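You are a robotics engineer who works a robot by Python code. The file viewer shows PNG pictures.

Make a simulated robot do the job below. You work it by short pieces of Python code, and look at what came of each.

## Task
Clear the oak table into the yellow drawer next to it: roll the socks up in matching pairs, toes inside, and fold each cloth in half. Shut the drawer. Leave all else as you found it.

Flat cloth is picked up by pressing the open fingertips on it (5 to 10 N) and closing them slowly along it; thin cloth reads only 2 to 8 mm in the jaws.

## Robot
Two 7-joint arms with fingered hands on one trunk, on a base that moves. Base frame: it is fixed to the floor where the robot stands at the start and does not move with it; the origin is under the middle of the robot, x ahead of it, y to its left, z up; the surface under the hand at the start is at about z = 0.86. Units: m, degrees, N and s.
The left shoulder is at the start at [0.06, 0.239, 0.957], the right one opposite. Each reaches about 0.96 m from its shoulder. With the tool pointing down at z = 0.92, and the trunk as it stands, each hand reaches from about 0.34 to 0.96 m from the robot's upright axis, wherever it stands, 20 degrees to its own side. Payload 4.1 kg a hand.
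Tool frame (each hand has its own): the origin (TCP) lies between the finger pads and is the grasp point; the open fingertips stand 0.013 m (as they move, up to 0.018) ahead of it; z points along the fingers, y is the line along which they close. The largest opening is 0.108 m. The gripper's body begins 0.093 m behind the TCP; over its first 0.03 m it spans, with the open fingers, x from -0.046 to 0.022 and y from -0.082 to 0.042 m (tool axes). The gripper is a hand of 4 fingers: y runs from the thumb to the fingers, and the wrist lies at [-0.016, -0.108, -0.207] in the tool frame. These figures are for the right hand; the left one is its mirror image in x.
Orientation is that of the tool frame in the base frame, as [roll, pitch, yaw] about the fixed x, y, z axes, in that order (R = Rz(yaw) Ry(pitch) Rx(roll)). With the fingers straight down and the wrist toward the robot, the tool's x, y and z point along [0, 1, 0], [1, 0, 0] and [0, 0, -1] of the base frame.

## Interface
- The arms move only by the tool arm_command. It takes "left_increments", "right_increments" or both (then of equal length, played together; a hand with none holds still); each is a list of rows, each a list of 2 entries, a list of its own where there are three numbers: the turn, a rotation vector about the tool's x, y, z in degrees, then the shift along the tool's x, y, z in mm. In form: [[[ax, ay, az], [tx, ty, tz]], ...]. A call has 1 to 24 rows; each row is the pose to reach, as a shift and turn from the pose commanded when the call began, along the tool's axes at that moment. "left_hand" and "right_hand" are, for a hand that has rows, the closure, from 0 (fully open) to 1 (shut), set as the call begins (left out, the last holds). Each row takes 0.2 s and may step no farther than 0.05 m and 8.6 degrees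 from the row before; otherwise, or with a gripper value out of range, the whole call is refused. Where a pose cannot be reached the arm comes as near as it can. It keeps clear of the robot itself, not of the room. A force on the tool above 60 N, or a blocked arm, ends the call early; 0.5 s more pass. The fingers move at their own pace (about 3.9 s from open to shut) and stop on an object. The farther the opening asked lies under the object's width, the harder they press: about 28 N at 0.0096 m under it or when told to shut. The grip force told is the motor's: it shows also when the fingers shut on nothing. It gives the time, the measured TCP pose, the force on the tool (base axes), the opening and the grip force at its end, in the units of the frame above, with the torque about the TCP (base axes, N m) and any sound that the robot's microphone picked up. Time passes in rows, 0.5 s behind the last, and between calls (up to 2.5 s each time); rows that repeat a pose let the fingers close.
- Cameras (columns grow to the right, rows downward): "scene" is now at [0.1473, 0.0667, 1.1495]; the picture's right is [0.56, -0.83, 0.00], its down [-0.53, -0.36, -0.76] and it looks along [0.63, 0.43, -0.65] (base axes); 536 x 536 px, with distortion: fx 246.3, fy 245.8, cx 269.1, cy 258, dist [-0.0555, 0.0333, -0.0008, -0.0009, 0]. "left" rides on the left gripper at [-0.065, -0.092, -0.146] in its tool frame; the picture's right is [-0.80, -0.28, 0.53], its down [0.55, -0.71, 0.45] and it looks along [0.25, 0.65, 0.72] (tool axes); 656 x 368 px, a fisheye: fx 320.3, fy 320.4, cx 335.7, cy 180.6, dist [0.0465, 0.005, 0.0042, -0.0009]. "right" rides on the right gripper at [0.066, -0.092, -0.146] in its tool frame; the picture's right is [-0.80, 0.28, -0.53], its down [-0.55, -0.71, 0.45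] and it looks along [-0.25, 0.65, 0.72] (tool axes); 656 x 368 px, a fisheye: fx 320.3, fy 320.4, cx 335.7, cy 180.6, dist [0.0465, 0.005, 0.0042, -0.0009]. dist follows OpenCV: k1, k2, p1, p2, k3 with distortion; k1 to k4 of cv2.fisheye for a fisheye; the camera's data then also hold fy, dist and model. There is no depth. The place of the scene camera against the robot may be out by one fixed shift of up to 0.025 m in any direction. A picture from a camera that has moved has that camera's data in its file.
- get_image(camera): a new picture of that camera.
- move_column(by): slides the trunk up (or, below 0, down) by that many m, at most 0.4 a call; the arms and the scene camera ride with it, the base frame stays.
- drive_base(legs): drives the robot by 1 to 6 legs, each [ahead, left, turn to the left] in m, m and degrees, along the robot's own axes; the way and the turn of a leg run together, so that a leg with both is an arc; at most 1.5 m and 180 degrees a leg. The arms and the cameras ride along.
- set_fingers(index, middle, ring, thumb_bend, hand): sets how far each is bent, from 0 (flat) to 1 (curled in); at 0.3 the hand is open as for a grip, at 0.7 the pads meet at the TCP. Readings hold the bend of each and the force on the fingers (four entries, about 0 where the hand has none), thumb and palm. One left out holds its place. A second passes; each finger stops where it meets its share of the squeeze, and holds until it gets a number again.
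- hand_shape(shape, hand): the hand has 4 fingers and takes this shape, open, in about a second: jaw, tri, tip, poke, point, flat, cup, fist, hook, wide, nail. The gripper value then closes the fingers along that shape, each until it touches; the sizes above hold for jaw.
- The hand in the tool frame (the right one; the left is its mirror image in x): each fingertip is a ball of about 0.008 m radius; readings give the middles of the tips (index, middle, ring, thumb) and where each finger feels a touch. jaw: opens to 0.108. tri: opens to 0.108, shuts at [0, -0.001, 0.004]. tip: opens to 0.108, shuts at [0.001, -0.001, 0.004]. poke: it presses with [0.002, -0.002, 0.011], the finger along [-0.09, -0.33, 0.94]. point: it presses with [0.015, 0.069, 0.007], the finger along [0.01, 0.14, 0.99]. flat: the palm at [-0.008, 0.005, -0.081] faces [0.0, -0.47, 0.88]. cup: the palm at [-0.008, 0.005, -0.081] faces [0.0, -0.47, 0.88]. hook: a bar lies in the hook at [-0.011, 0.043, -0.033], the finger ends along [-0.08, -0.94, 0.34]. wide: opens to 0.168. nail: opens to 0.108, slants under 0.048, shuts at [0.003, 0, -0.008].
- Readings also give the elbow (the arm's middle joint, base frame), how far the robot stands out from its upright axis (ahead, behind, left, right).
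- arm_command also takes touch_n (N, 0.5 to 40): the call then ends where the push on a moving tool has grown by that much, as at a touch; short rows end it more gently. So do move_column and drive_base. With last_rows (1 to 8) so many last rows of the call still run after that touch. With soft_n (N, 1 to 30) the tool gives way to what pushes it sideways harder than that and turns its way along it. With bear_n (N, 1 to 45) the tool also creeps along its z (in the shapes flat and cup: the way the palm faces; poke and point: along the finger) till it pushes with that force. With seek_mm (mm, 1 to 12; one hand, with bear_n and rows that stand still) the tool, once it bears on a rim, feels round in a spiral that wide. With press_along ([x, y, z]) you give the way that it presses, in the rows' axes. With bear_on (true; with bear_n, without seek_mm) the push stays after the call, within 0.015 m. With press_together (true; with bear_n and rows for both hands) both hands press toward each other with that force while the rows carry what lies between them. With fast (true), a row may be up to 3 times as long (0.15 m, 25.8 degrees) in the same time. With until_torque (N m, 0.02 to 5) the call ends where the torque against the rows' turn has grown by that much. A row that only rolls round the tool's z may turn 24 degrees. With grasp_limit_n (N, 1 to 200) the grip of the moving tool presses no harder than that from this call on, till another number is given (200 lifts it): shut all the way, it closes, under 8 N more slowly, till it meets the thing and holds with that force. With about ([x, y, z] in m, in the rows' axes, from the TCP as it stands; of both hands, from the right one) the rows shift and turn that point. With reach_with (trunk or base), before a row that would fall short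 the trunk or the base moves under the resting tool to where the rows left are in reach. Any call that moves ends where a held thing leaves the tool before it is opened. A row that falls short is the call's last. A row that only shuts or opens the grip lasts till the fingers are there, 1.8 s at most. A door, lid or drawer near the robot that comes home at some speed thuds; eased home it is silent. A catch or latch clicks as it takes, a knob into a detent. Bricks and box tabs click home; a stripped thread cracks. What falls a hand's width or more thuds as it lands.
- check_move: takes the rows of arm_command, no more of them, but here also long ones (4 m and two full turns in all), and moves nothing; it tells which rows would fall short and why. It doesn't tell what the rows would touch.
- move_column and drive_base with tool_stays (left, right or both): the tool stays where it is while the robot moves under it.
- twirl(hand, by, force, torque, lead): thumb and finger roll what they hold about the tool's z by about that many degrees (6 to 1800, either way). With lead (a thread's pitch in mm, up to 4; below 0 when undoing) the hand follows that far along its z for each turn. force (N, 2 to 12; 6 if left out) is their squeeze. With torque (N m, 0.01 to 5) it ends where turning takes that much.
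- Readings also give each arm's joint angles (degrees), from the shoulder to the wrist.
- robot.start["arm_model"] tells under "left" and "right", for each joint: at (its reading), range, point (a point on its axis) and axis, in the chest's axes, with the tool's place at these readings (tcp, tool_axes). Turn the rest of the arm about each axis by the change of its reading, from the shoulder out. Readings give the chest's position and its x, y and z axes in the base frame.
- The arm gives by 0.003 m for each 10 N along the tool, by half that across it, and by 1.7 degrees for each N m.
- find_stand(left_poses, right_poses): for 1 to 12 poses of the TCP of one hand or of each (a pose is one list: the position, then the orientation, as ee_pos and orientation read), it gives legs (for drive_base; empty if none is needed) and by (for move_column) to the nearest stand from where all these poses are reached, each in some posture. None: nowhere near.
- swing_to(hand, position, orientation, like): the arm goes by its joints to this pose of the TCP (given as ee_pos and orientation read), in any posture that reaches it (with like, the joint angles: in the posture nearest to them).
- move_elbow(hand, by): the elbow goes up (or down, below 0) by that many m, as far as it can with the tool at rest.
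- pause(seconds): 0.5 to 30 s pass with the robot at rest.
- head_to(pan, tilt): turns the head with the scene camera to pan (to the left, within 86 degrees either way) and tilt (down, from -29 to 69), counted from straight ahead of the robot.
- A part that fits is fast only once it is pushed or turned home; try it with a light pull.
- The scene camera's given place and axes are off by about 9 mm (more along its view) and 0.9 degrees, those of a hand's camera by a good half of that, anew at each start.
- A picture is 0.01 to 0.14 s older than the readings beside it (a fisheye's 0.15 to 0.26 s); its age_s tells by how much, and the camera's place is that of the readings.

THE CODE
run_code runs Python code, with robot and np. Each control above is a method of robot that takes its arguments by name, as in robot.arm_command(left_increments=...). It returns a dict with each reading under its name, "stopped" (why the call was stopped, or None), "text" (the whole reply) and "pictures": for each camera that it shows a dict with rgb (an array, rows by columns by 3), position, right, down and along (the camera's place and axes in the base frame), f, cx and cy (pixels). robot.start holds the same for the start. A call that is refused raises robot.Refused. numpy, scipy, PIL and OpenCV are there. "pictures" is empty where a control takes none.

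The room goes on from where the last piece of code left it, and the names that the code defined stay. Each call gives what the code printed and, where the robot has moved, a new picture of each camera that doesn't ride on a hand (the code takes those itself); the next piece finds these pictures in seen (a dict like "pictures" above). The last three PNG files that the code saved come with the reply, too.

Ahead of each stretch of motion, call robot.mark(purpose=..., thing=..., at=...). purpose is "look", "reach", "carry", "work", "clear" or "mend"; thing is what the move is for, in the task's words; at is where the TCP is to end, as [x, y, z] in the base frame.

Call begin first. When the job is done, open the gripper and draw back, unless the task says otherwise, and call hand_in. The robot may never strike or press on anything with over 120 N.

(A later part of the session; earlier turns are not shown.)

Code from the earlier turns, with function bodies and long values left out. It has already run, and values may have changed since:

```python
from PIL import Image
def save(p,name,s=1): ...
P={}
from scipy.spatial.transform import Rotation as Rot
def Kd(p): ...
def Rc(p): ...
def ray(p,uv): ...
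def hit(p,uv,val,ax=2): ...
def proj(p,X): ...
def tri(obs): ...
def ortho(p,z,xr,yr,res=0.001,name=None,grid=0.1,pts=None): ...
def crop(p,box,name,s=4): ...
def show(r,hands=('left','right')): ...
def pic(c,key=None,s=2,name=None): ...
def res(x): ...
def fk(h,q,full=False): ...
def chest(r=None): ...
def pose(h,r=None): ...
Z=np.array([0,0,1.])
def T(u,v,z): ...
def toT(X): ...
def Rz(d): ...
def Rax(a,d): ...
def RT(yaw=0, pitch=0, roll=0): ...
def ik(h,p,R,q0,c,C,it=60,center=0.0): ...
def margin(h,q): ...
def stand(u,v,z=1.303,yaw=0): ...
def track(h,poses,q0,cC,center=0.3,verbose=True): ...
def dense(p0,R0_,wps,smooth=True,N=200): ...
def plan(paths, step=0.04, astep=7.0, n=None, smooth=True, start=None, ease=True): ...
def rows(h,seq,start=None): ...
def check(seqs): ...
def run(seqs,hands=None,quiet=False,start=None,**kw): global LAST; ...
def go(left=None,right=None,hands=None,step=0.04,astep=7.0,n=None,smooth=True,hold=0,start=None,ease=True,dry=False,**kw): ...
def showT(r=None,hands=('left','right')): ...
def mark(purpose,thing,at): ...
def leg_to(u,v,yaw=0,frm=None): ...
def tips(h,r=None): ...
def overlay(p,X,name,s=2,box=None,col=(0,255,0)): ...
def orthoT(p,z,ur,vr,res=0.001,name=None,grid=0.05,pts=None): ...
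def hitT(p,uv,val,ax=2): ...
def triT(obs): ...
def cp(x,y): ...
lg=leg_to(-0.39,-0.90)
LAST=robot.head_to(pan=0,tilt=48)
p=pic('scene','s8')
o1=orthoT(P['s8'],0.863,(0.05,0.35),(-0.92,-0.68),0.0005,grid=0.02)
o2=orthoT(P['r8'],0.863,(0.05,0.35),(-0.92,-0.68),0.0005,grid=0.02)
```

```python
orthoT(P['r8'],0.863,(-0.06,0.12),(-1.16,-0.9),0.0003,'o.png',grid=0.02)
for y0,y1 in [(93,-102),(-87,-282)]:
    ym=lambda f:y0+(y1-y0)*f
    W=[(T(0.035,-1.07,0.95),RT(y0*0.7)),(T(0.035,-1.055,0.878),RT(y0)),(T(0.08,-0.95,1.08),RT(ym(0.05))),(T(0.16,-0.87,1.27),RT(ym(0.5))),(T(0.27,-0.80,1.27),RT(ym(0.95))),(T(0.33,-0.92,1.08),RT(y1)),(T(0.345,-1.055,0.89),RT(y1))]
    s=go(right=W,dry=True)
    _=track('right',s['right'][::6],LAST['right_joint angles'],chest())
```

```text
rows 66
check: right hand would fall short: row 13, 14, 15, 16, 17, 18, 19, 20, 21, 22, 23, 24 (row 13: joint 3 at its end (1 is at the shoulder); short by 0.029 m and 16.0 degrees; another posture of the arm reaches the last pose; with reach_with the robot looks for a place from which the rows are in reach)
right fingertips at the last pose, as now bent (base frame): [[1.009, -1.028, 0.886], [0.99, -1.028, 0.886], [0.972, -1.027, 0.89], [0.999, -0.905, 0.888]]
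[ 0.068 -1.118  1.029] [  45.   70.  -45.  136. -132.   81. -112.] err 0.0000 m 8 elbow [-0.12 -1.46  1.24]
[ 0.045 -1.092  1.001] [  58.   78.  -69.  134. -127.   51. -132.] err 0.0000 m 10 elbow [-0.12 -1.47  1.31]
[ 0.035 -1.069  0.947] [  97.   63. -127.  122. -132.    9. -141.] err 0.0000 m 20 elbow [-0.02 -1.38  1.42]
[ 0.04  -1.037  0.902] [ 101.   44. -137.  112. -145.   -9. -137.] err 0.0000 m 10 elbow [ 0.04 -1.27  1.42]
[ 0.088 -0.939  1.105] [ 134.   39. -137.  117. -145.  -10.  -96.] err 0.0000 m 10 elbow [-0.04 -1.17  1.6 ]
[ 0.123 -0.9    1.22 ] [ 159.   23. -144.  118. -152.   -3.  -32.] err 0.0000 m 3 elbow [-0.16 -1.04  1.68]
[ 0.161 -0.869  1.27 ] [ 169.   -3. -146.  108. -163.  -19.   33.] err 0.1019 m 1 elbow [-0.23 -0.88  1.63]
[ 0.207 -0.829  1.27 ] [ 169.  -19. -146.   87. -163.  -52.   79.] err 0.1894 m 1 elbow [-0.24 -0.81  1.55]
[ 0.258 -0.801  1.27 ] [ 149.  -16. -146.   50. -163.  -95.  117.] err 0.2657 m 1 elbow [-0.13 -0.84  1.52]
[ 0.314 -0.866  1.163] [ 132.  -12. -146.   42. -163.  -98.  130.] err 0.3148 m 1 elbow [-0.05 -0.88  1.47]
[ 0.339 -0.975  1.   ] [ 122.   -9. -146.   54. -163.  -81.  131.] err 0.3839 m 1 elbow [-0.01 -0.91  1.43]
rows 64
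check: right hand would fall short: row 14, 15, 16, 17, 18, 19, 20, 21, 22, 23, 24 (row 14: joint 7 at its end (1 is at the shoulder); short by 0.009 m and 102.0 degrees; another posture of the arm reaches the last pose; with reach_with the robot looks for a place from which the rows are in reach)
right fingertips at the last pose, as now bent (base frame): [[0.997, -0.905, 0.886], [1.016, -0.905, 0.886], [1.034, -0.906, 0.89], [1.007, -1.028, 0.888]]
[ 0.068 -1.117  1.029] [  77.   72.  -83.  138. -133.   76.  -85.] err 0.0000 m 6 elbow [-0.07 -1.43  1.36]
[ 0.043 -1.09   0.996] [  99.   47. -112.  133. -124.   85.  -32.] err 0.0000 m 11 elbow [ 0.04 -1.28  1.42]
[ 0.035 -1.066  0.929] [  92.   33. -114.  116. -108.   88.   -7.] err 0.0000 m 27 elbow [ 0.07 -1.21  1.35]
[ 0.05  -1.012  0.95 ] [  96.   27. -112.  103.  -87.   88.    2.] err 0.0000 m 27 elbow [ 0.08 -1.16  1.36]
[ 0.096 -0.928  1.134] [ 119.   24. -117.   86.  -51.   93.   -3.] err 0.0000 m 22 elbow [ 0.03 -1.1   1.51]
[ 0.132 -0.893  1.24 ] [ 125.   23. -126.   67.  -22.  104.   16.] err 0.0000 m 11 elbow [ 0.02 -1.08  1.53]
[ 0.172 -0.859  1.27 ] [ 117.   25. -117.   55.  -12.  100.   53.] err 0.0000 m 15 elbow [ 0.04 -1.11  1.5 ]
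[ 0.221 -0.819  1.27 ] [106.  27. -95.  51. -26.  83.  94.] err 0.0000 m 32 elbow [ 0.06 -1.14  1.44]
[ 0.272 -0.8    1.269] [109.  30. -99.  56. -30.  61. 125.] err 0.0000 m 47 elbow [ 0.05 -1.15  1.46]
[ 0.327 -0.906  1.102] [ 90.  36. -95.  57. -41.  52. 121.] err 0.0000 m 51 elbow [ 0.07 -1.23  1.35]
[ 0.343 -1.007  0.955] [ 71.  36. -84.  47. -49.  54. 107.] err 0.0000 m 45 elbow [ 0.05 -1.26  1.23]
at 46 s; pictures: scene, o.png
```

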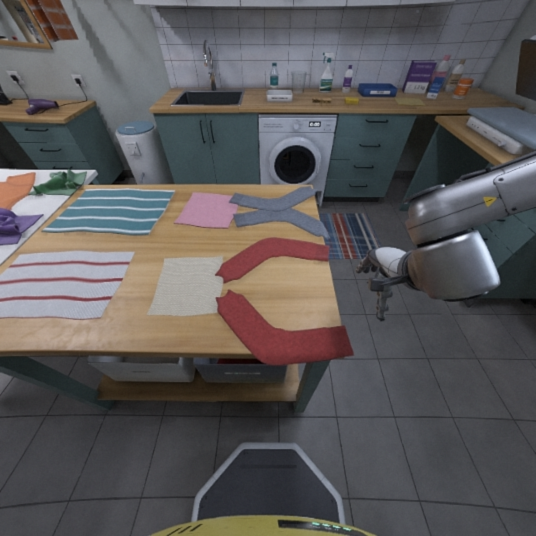

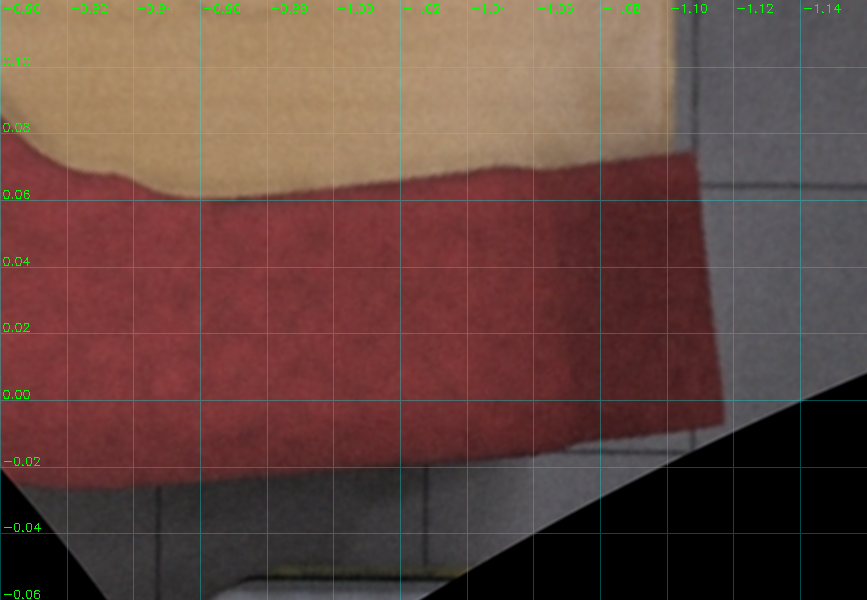

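```python
def rows(h,seq,start=None):
    p0,Ra=start or pose(h); out=[]; prev=np.zeros(3)
    for p,R in seq:
        rv=np.degrees(Rot.from_matrix(Ra.T@R).as_rotvec()); n=np.linalg.norm(rv)
        if n>1e-6:
            c=[rv+k*360*rv/n for k in (-1,0,1)]; rv=min(c,key=lambda x:np.linalg.norm(x-prev))
        prev=rv; out.append([np.round(rv,3).tolist(),np.round(1000*Ra.T@(p-p0),2).tolist()])
    return out
def simpath(h,W,q0,cC=None,every=6,center=0.3):
    cC=cC or chest()
    s=plan({h:W[1:]},start={h:W[0]})[h]; s=[W[0]]+s
    q,e=ik(h,*W[0],q0,*cC,it=100,center=center); worst=0; mm=999
    for i,(p,R) in enumerate(s):
        q,e=ik(h,p,R,q,*cC,it=16,center=center); worst=max(worst,e); mm=min(mm,margin(h,q))
        if every and (i%every==0 or i==len(s)-1):
            el=cC[0]+cC[1]@fk(h,q,True)[2][3]
            print('  ',np.round(toT(p),2),np.round(q),'e%.3f'%e,'m%.0f'%margin(h,q),'el',np.round(toT(el),2))
    print(h,'worst err %.3f min margin %.0f'%(worst,mm)); return q
def flipW(y0,y1):
    ym=lambda f:y0+(y1-y0)*f
    return [(T(0.035,-1.055,0.878),RT(y0)),(T(0.08,-0.95,1.08),RT(ym(0.05))),(T(0.16,-0.87,1.27),RT(ym(0.5))),(T(0.27,-0.80,1.27),RT(ym(0.95))),(T(0.33,-0.92,1.08),RT(y1)),(T(0.345,-1.055,0.89),RT(y1))]
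simpath('right',flipW(93,-102),[10,60,-30,100,40,-30,-40],every=9)
simpath('left',flipW(-87,78),[40,20,-50,90,20,-40,-20],every=9)
simpath('right',flipW(-87,-282),[92,33,-114,116,-108,88,-7],every=9)
```

```text
[ 0.04 -1.06  0.88] [ 26.  55. -50. 127.  73. -61. -32.] e0.000 m17 el [-0.16 -1.43  1.11]
   [ 0.09 -0.94  1.11] [ 50.  41. -39. 135.  71. -84.  15.] e0.000 m9 el [-0.02 -1.33  1.15]
   [ 0.14 -0.88  1.26] [108.  48. -80. 129.  73. -79.  96.] e0.000 m15 el [ 0.02 -1.26  1.49]
   [ 0.22 -0.82  1.27] [ 135.   16. -110.   85.  113.  -87.  134.] e0.000 m28 el [-0.03 -1.02  1.58]
   [ 0.31 -0.86  1.17] [ 112.   -9. -127.   23.  128. -109.  138.] e0.001 m6 el [ 0.01 -0.92  1.38]
   [ 0.34 -1.04  0.91] [  86.    8. -115.   41.   99.  -90.  150.] e0.000 m22 el [ 0.07 -1.06  1.26]
   [ 0.34 -1.06  0.89] [  82.    9. -111.   39.   93.  -90.  148.] e0.000 m24 el [ 0.06 -1.07  1.23]
right worst err 0.009 min margin 1
   [ 0.04 -1.06  0.88] [ 49.  19. -76. 110.  45. -58.  10.] e0.000 m34 el [-0.01 -0.61  1.07]
   [ 0.09 -0.93  1.12] [ 64.  40. -56. 132.  64. -74.  32.] e0.000 m12 el [ 0.03 -0.5   1.22]
   [ 0.16 -0.87  1.27] [108.  54. -82. 130.  75. -80.  97.] e0.000 m14 el [ 0.   -0.5   1.49]
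   [ 0.25 -0.8   1.27] [ 128.   39. -112.  101.  102.  -88.  134.] e0.000 m27 el [-0.01 -0.63  1.58]
   [ 0.33 -0.95  1.04] [ 101.   -2. -113.   42.  101.  -93.  137.] e0.000 m21 el [ 0.04 -0.84  1.34]
   [ 0.34 -1.06  0.89] [  88.  -19. -123.   25.  100.  -83.  141.] e0.072 m4 el [-0.01 -0.89  1.22]
left worst err 0.072 min margin 2
   [ 0.04 -1.06  0.88] [  85.   29. -113.  104. -101.   88.    2.] e0.000 m27 el [ 0.07 -1.2   1.3 ]
   [ 0.09 -0.94  1.11] [ 117.   24. -115.   90.  -58.   92.   -4.] e0.000 m23 el [ 0.04 -1.1   1.5 ]
   [ 0.14 -0.88  1.26] [ 124.   23. -125.   62.  -16.  105.   27.] e0.000 m10 el [ 0.02 -1.09  1.53]
   [ 0.22 -0.82  1.27] [107.  27. -98.  51. -24.  84.  92.] e0.000 m31 el [ 0.06 -1.13  1.45]
   [ 0.31 -0.86  1.17] [ 98.  34. -98.  57. -36.  55. 123.] e0.000 m49 el [ 0.07 -1.2   1.4 ]
   [ 0.34 -1.04  0.91] [ 67.  35. -83.  41. -48.  55. 100.] e0.000 m39 el [ 0.04 -1.26  1.21]
   [ 0.34 -1.05  0.89] [ 65.  34. -81.  37. -48.  56.  96.] e0.000 m35 el [ 0.03 -1.26  1.19]
right worst err 0.000 min margin 10
at 46 s; pictures: none, as the robot has not moved
```

```python
def flipW(y0,y1):
    ym=lambda f:y0+(y1-y0)*f
    return [(T(0.038,-1.055,0.878),RT(y0)),(T(0.08,-0.95,1.08),RT(ym(0.0))),(T(0.17,-0.87,1.27),RT(ym(0.35))),(T(0.27,-0.82,1.27),RT(ym(0.95))),(T(0.33,-0.92,1.08),RT(y1)),(T(0.345,-1.055,0.89),RT(y1))]
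s=go(right=[(T(0.04,-1.07,0.95),RT(-70))]+flipW(-90,-275),dry=True)
```

```text
rows 64
check: every row is in reach
right fingertips at the last pose, as now bent (base frame): [[0.99, -0.907, 0.886], [1.009, -0.904, 0.886], [1.027, -0.903, 0.89], [1.014, -1.027, 0.888]]
at 46 s; pictures: scene
```

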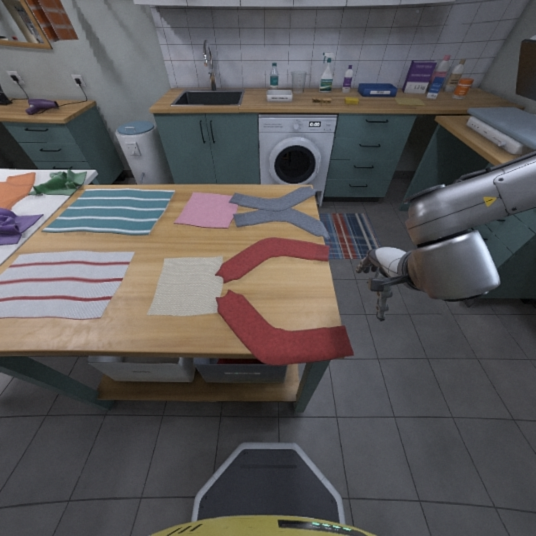

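```python
g=T(0.04,-1.05,0.877)
mark("reach","red sock, cuff",g)
go(right=[(T(0.045,-1.06,0.95),RT(-75)),(T(0.04,-1.05,0.892),RT(-90))],hands={'right':0.5})
pr=pic('right','r9')
def press(hs,f=6,n=5,**kw):
    a={h:[pose(h)] for h in hs}
    return go(**a,n=1,hold=n-1,bear_n=f,**kw)
press(['right'],6,n=6)
print(LAST['right_fingertips'])
pr=pic('right','r10',name='right2.png')
```

```text
t 49.1 stopped: None base uv [-0.396  -0.8953] hd 8.4 chest z 1.3017
  right uvz [ 0.0399 -1.0503  0.8919] [179.7, 0.3, 8.9] F [-1.1  0.9  0.4] gap 0.055 grip 0.0 ff [0.0, 0.0, 0.1, 0.0, 0.0, 0.1]
     q [79.7, 32.5, -103.1, 104.2, -103.3, 97.4, 1.2] elbow [ 0.06 -1.23  1.27] bend [0.5, 0.5, 0.5, 0.5]
  extra: ["right joints allow a turn about the tool's z of: [190.0, -100.0]"]
t 50.6 stopped: None base uv [-0.396  -0.8953] hd 8.4 chest z 1.3017
  right uvz [ 0.0394 -1.0496  0.8841] [179.7, 0.2, 9.1] F [-0.8  0.6  0.5] gap 0.055 grip 0.1 ff [0.0, 0.1, 0.0, 0.1, 0.1, 0.1]
     q [79.1, 32.0, -103.5, 103.5, -104.0, 96.9, 1.1] elbow [ 0.06 -1.22  1.26] bend [0.5, 0.5, 0.5, 0.5]
  extra: ['left_mean force: [-0.74, 0.03, 1.01]', 'right_mean force: [-1.21, 0.63, 0.66]', "right joints allow a turn about the tool's z of: [190.0, -100.0]"]
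[[0.0094, 0.0345, 0.0044], [-0.0096, 0.0361, 0.0039], [-0.0277, 0.0343, -0.0006], [-0.0032, -0.0351, 0.0035]]
at 51 s; pictures: scene, right.png, right2.png
```

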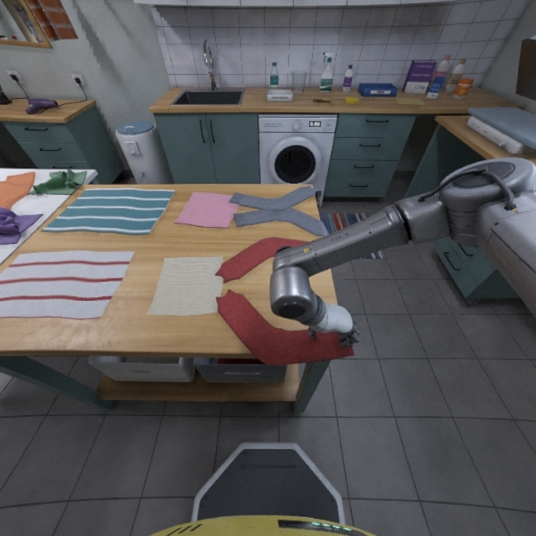

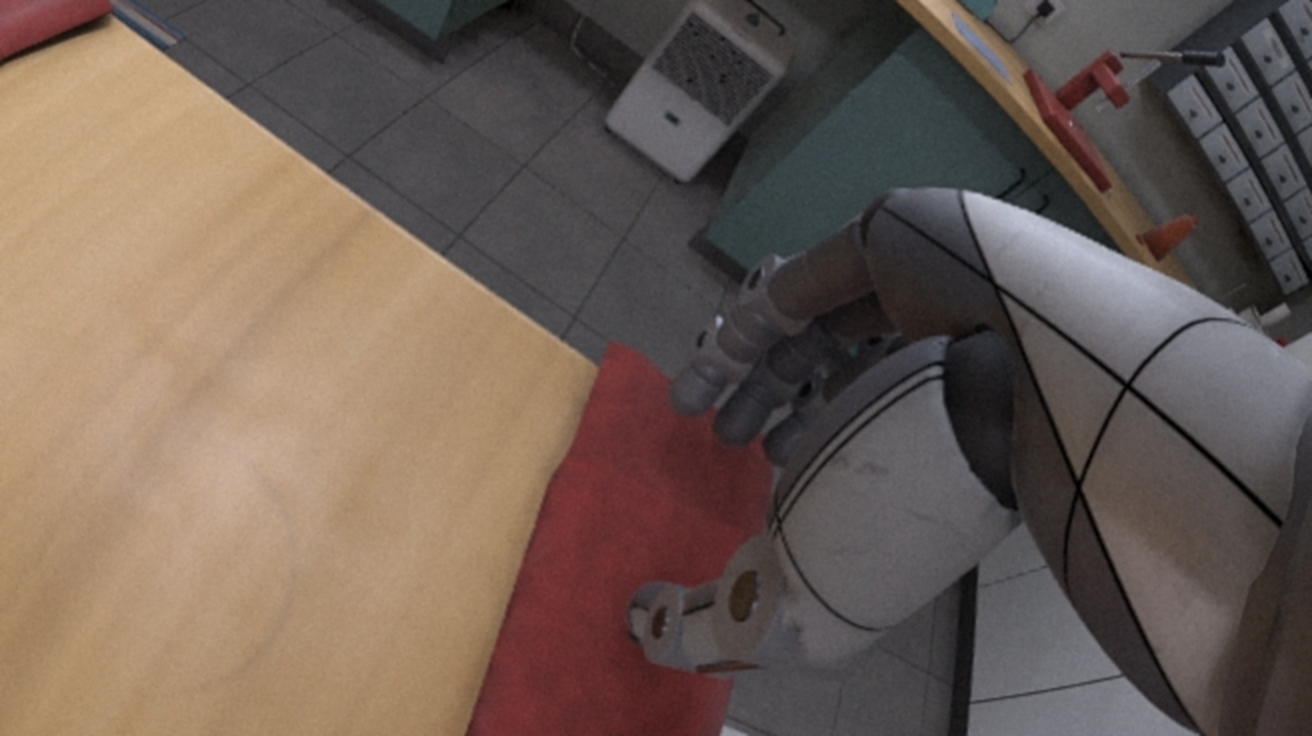

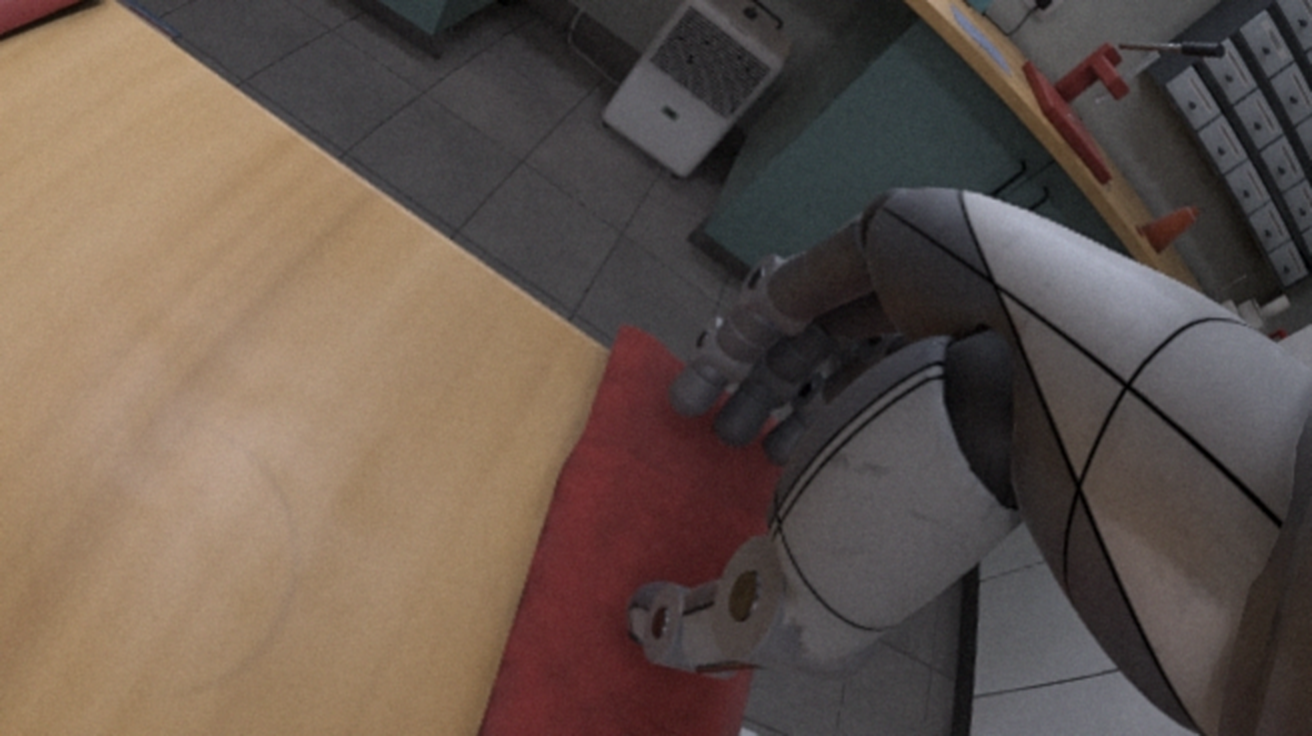

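```python
p0,Ra=pose('right')
go(right=[(p0-0.022*Z,Ra)],step=0.003,ease=False,touch_n=5)
pr=pic('right','r10')
```

```text
t 52.4 stopped: stopped in row 6 (right hand): the force on the tool changed by as much as was asked; the commanded pose now lies on the row's line, as far along as the tool got base uv [-0.396  -0.8953] hd 8.4 chest z 1.3016
  right uvz [ 0.0397 -1.0501  0.8745] [179.7, 0.2, 9.1] F [-0.9 -0.2  1.9] gap 0.0541 grip 0.2 ff [0.0, 0.0, 0.0, 0.0, 0.0, 0.1]
     q [78.3, 31.4, -104.0, 102.5, -104.7, 96.4, 0.9] elbow [ 0.06 -1.22  1.26] bend [0.5, 0.5, 0.5, 0.49]
  extra: ["right joints allow a turn about the tool's z of: [190.0, -100.0]", "stopped in row 6 (right hand): the force on the tool changed by as much as was asked; the commanded pose now lies on the row's line, as far along as the tool got"]
at 53 s; pictures: scene, right.png
```

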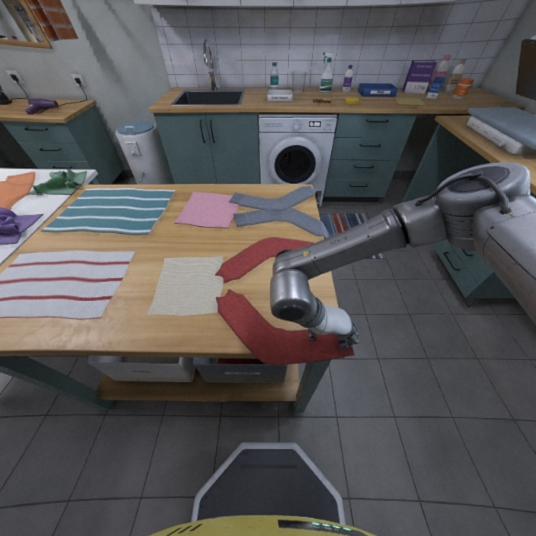

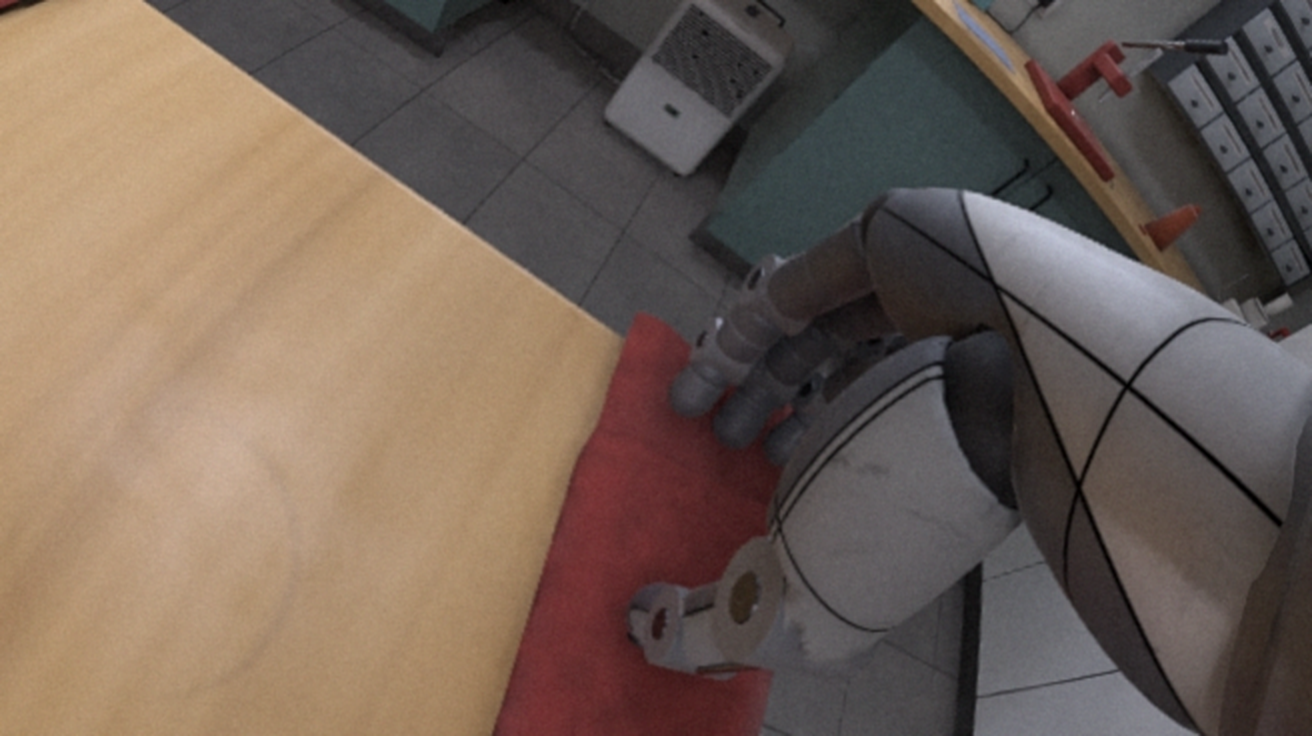

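```python
press(['right'],7,n=3)
press(['right'],7,n=12,hands={'right':1.0})
print(LAST['right_fingertips'])
pr=pic('right','r11')
```

```text
t 53.4 stopped: None base uv [-0.396  -0.8953] hd 8.4 chest z 1.3017
  right uvz [ 0.0398 -1.0501  0.8739] [179.8, 0.2, 9.1] F [-0.8 -0.1  5.5] gap 0.0544 grip 0.0 ff [0.0, 0.0, 0.0, 0.1, 0.0, 0.0]
     q [78.2, 31.5, -104.0, 102.4, -104.8, 96.3, 0.8] elbow [ 0.06 -1.22  1.26] bend [0.5, 0.5, 0.5, 0.49]
  extra: ['left_mean force: [-0.4, 0.47, 0.95]', 'right_mean force: [-0.59, -0.17, 5.03]', "right joints allow a turn about the tool's z of: [190.0, -100.0]"]
t 58.7 stopped: None base uv [-0.396  -0.8953] hd 8.4 chest z 1.3017
  right uvz [ 0.0397 -1.0494  0.8748] [179.9, 0.2, 9.0] F [-0.4  1.9  6.4] gap 0.0 grip 27.8 ff [0.0, 0.0, 0.0, 0.1, 0.0, 0.0]
     q [78.3, 31.6, -103.9, 102.5, -104.8, 96.3, 0.9] elbow [ 0.06 -1.22  1.26] bend [0.7, 0.7, 0.72, 0.7]
  extra: ['left_mean force: [-0.72, 0.34, 0.8]', 'right_mean force: [-0.79, 1.62, 6.73]', "right joints allow a turn about the tool's z of: [190.0, -100.0]"]
[[0.0107, 0.0029, 0.0052], [-0.0076, 0.0044, 0.005], [-0.0266, 0.0003, 0.0011], [0.0011, -0.0102, 0.0044]]
at 59 s; pictures: scene, right.png
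```

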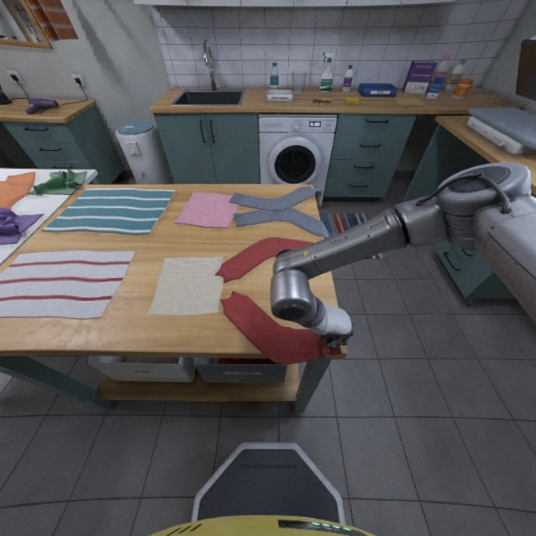

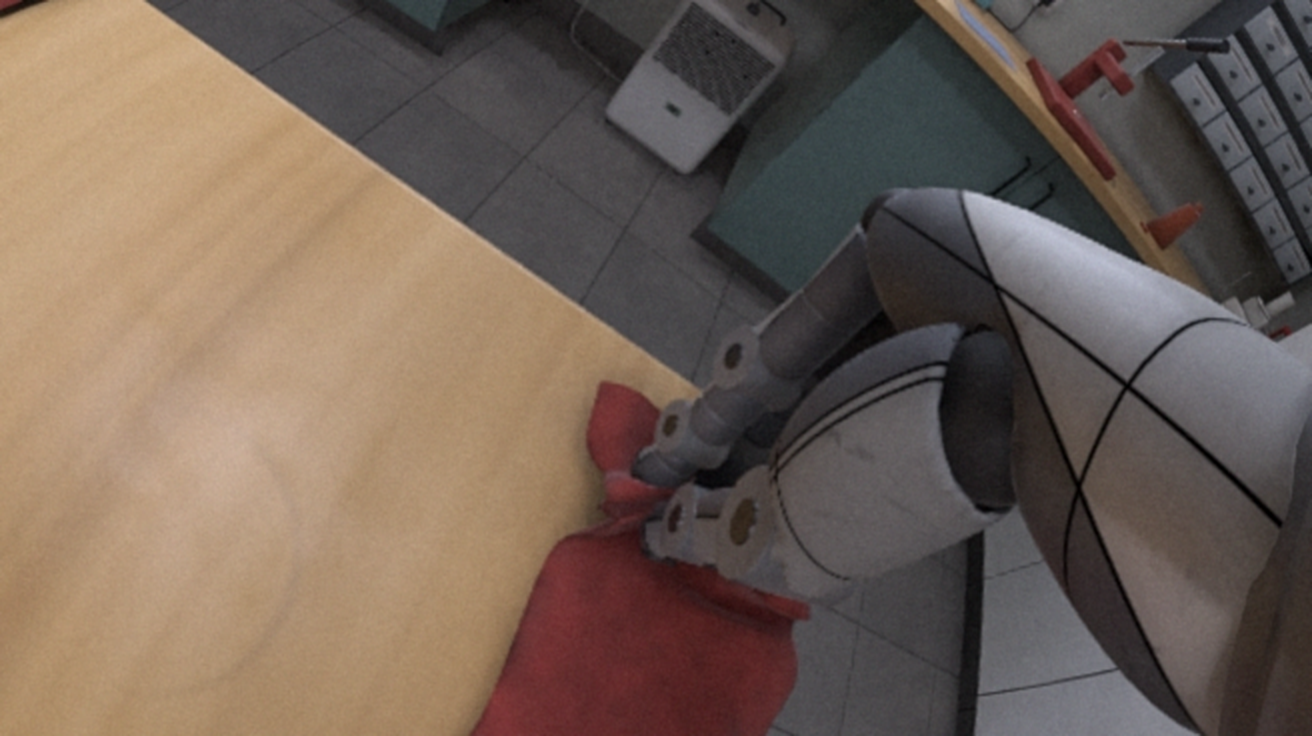

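```python
mark("carry","red sock",T(0.345,-1.055,0.89))
go(right=[(T(0.045,-1.035,0.93),RT(-90)),(T(0.08,-0.97,1.06),RT(-95))],step=0.025)
pr=pic('right','r12'); p=pic('scene','s12',s=0); crop(p,(150,190,400,400),'c.png',4)
```

```text
t 61.2 stopped: None base uv [-0.396  -0.8953] hd 8.4 chest z 1.3003
  right uvz [ 0.0798 -0.9707  1.0576] [180.0, -0.3, 4.0] F [-0.9  0.3 -0.7] gap 0.0 grip 28.1 ff [0.0, 0.0, 0.0, 0.0, 0.0, 0.1]
     q [102.2, 29.8, -101.4, 98.7, -78.9, 99.6, -1.7] elbow [ 0.07 -1.16  1.41] bend [0.7, 0.7, 0.72, 0.7]
  extra: ["right joints allow a turn about the tool's z of: [200.0, -260.0]"]
at 61 s; pictures: scene, right.png, c.png
```

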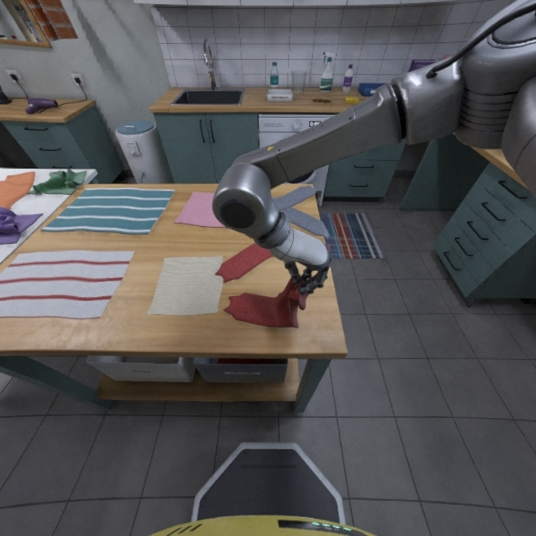

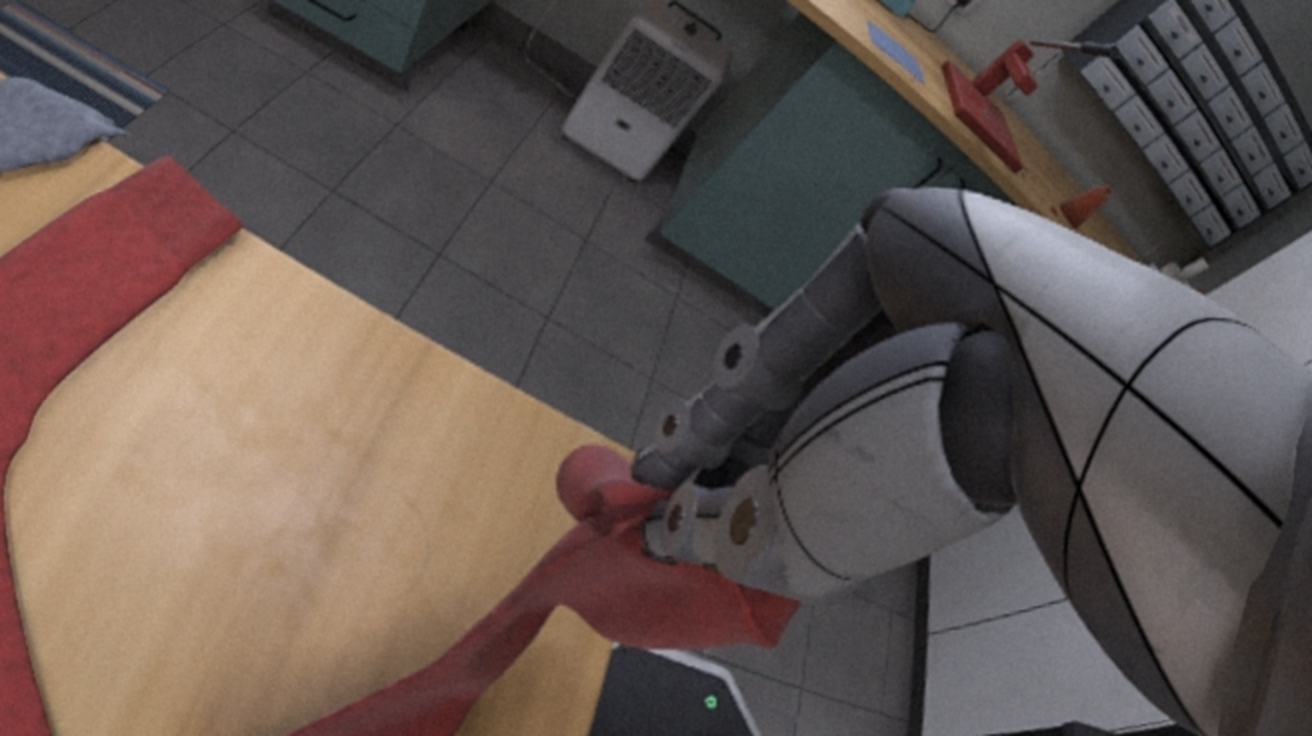

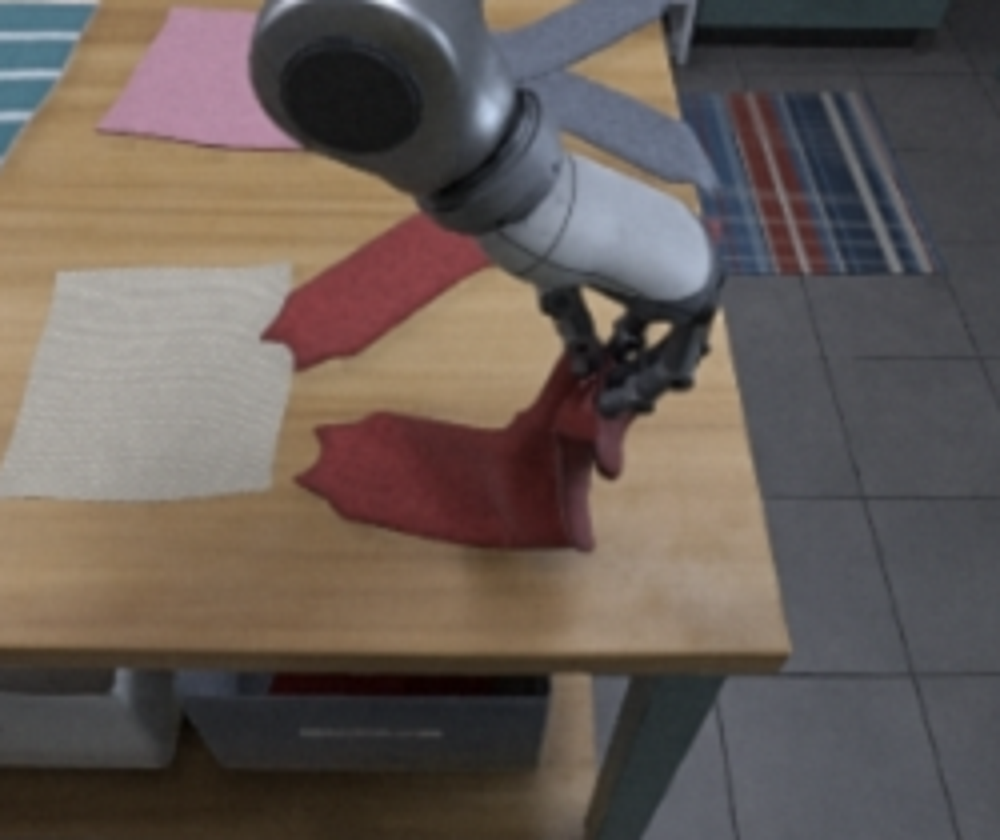

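```python
W=[(T(0.11,-0.92,1.19),RT(-100)),(T(0.17,-0.88,1.27),RT(-160)),(T(0.27,-0.84,1.27),RT(-270))]
s=go(right=W,dry=True)
go(right=W,step=0.03)
LAST=robot.pause(seconds=1.0)
pr=pic('right','r13'); p=pic('scene','s13',s=0); crop(p,(130,90,400,370),'c.png',4)
```

```text
rows 28
check: every row is in reach
right fingertips at the last pose, as now bent (base frame): [[0.885, -0.765, 1.265], [0.902, -0.761, 1.265], [0.922, -0.763, 1.269], [0.896, -0.778, 1.266]]
t 68.9 stopped: None base uv [-0.396  -0.8953] hd 8.4 chest z 1.302
  right uvz [ 0.2705 -0.8407  1.2701] [-179.9, -0.1, -171.0] F [-0.9  0.7 -0.7] gap 0.0 grip 28.5 ff [0.1, 0.0, 0.0, 0.0, 0.1, 0.0]
     q [121.3, 33.7, -127.3, 66.9, 1.6, 54.8, 104.2] elbow [ 0.02 -1.16  1.53] bend [0.69, 0.7, 0.72, 0.71]
  extra: ["right joints allow a turn about the tool's z of: [50.0, -50.0]"]
at 70 s; pictures: scene, right.png, c.png
```

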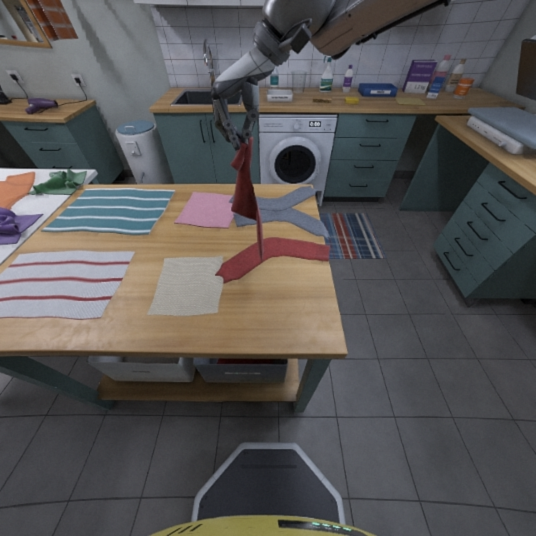

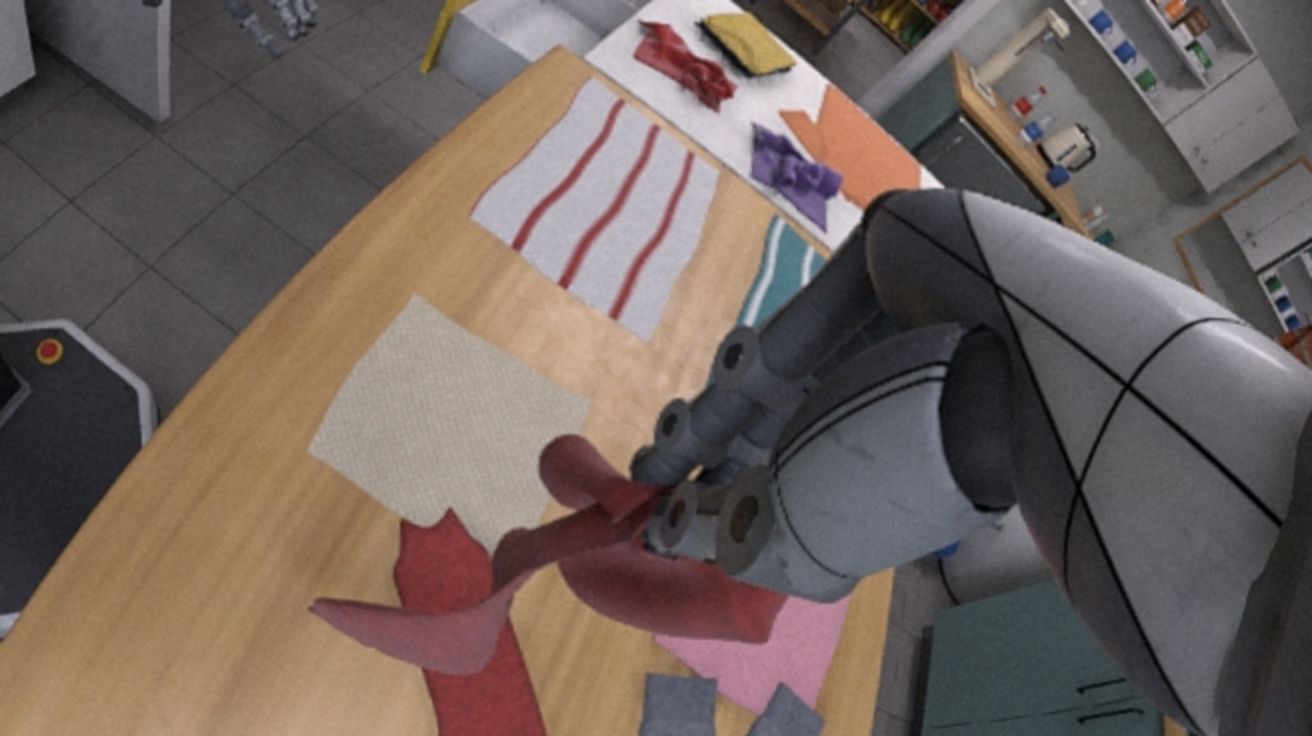

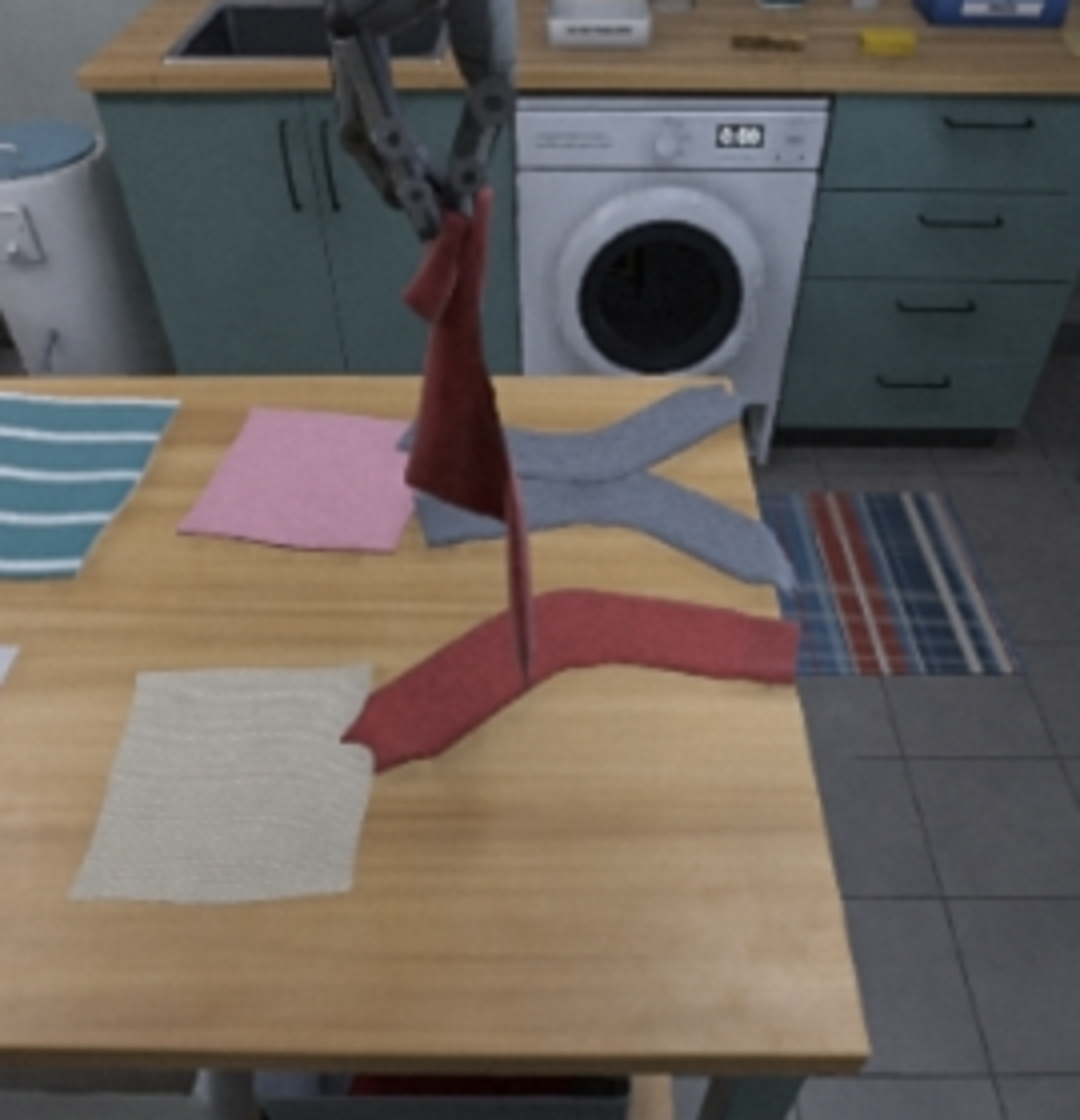

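```python
def cs(x,y,box=(130,90),s=4): return [box[0]+(x+0.5)/s-0.5,box[1]+(y+0.5)/s-0.5]
def h2(x,y): return [(x+0.5)/2-0.5,(y+0.5)/2-0.5]
print('toe',triT([(P['s13'],cs(527,688)),(P['r13'],h2(311,608))]))
print('toe2',triT([(P['s13'],cs(533,650)),(P['r13'],h2(315,600))]))
for q in [(565,578),(490,590),(480,672),(530,572)]:
  print('heel',q,triT([(P['s13'],cs(405,482)),(P['r13'],h2(*q))]),triT([(P['s13'],cs(507,518)),(P['r13'],h2(*q))]))
pl=pic('left','l13')
crop(P['r13'],(140,200,410,368),'c.png',5)
```

```text
toe (array([ 0.1955, -0.8797,  0.9865]), [0.0009, 0.0009])
toe2 (array([ 0.1957, -0.8817,  1.0239]), [0.0017, 0.0017])
heel (565, 578) (array([ 0.3153, -0.799 ,  1.0643]), [0.0051, 0.0051]) (array([ 0.3009, -0.8373,  1.066 ]), [0.0318, 0.0318])
heel (490, 590) (array([ 0.2725, -0.8207,  1.093 ]), [0.0193, 0.0193]) (array([ 0.2699, -0.8522,  1.0783]), [0.0153, 0.0153])
heel (480, 672) (array([ 0.2832, -0.8401,  1.0878]), [0.0397, 0.0397]) (array([ 0.2948, -0.8695,  1.05  ]), [0.0047, 0.0047])
heel (530, 572) (array([ 0.2906, -0.8076,  1.0814]), [0.0094, 0.0094]) (array([ 0.2812, -0.8426,  1.077 ]), [0.0261, 0.0261])
at 70 s; pictures: left.png, c.png
```

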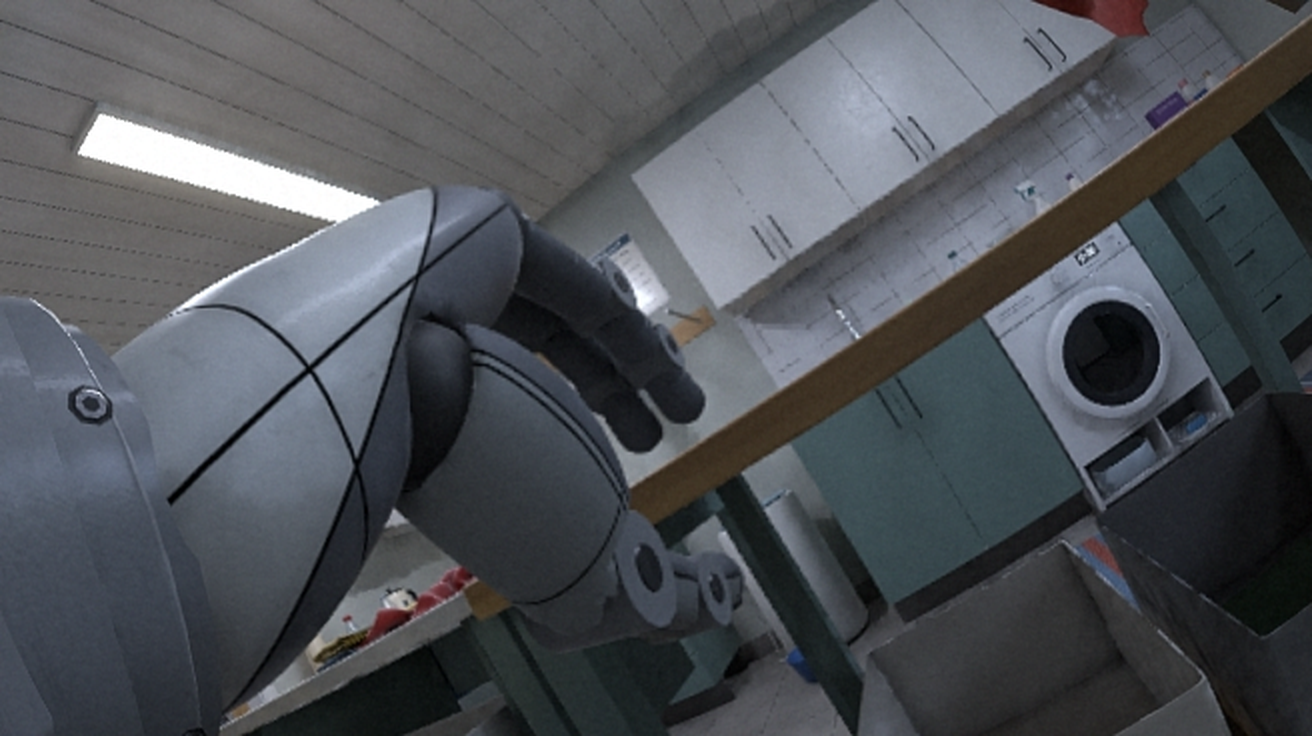

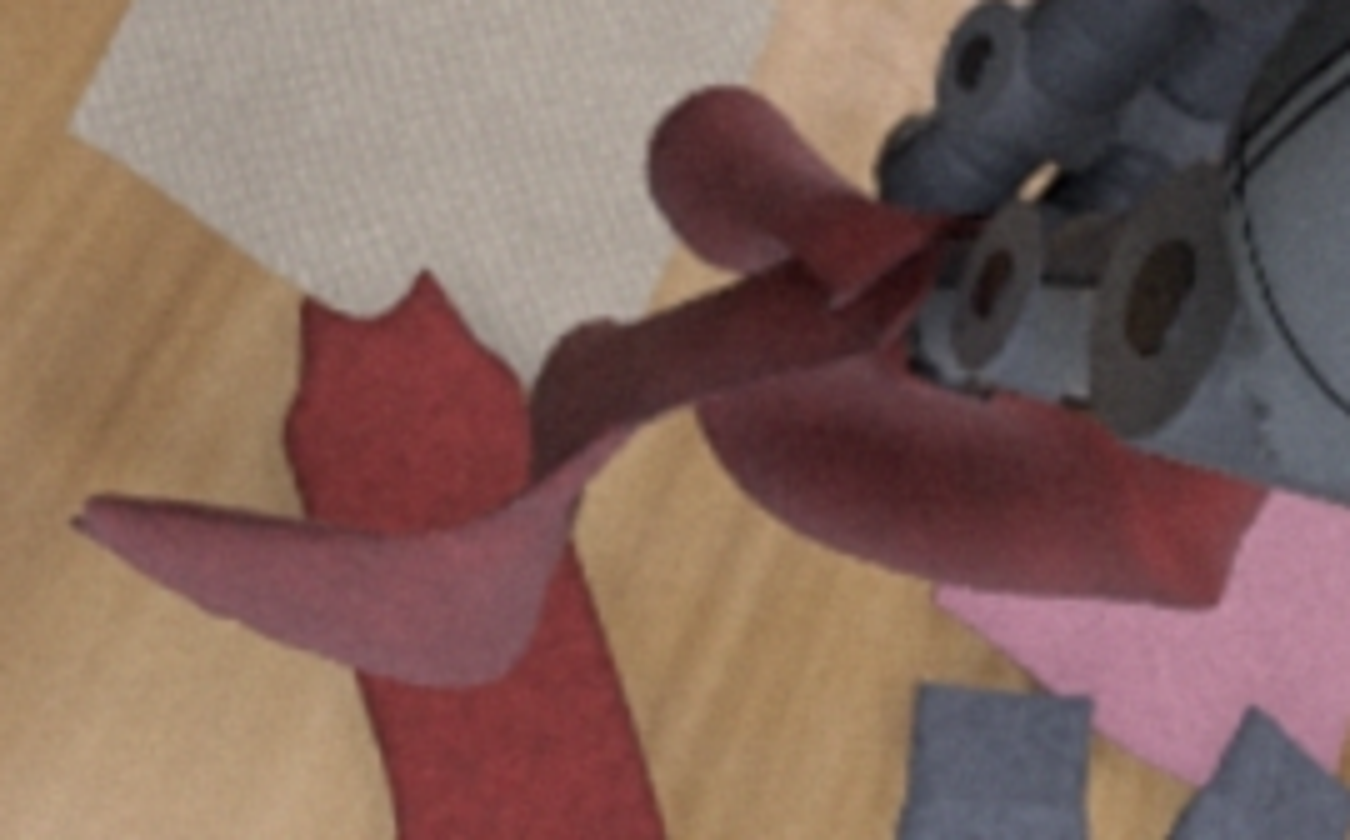

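```python
W=[(T(0.305,-0.715,1.19),RT(-270)),(T(0.312,-0.70,1.16),RT(-270)),(T(0.32,-0.735,1.133),RT(-272)),(T(0.332,-0.85,1.055),RT(-276))]
s=plan({'right':W},step=0.018); check(s); run(s)
pr=pic('right','r14'); p=pic('scene','s14',s=0); crop(p,(170,150,370,330),'c.png',5)
```

```text
check: every row is in reach
right fingertips at the last pose, as now bent (base frame): [[0.946, -0.762, 1.05], [0.965, -0.761, 1.05], [0.984, -0.765, 1.054], [0.957, -0.775, 1.051]]
t 75.0 stopped: None base uv [-0.396  -0.8953] hd 8.4 chest z 1.3019
  right uvz [ 0.3315 -0.8491  1.0546] [179.9, -0.3, -177.0] F [-1.5  0.6 -0.3] gap 0.0 grip 27.9 ff [0.0, 0.1, 0.0, 0.0, 0.0, 0.0]
     q [97.6, 25.8, -121.4, 53.8, -6.9, 44.5, 101.3] elbow [ 0.08 -1.15  1.37] bend [0.69, 0.7, 0.72, 0.71]
  extra: ["right joints allow a turn about the tool's z of: [50.0, -30.0]"]
at 76 s; pictures: scene, right.png, c.png
```

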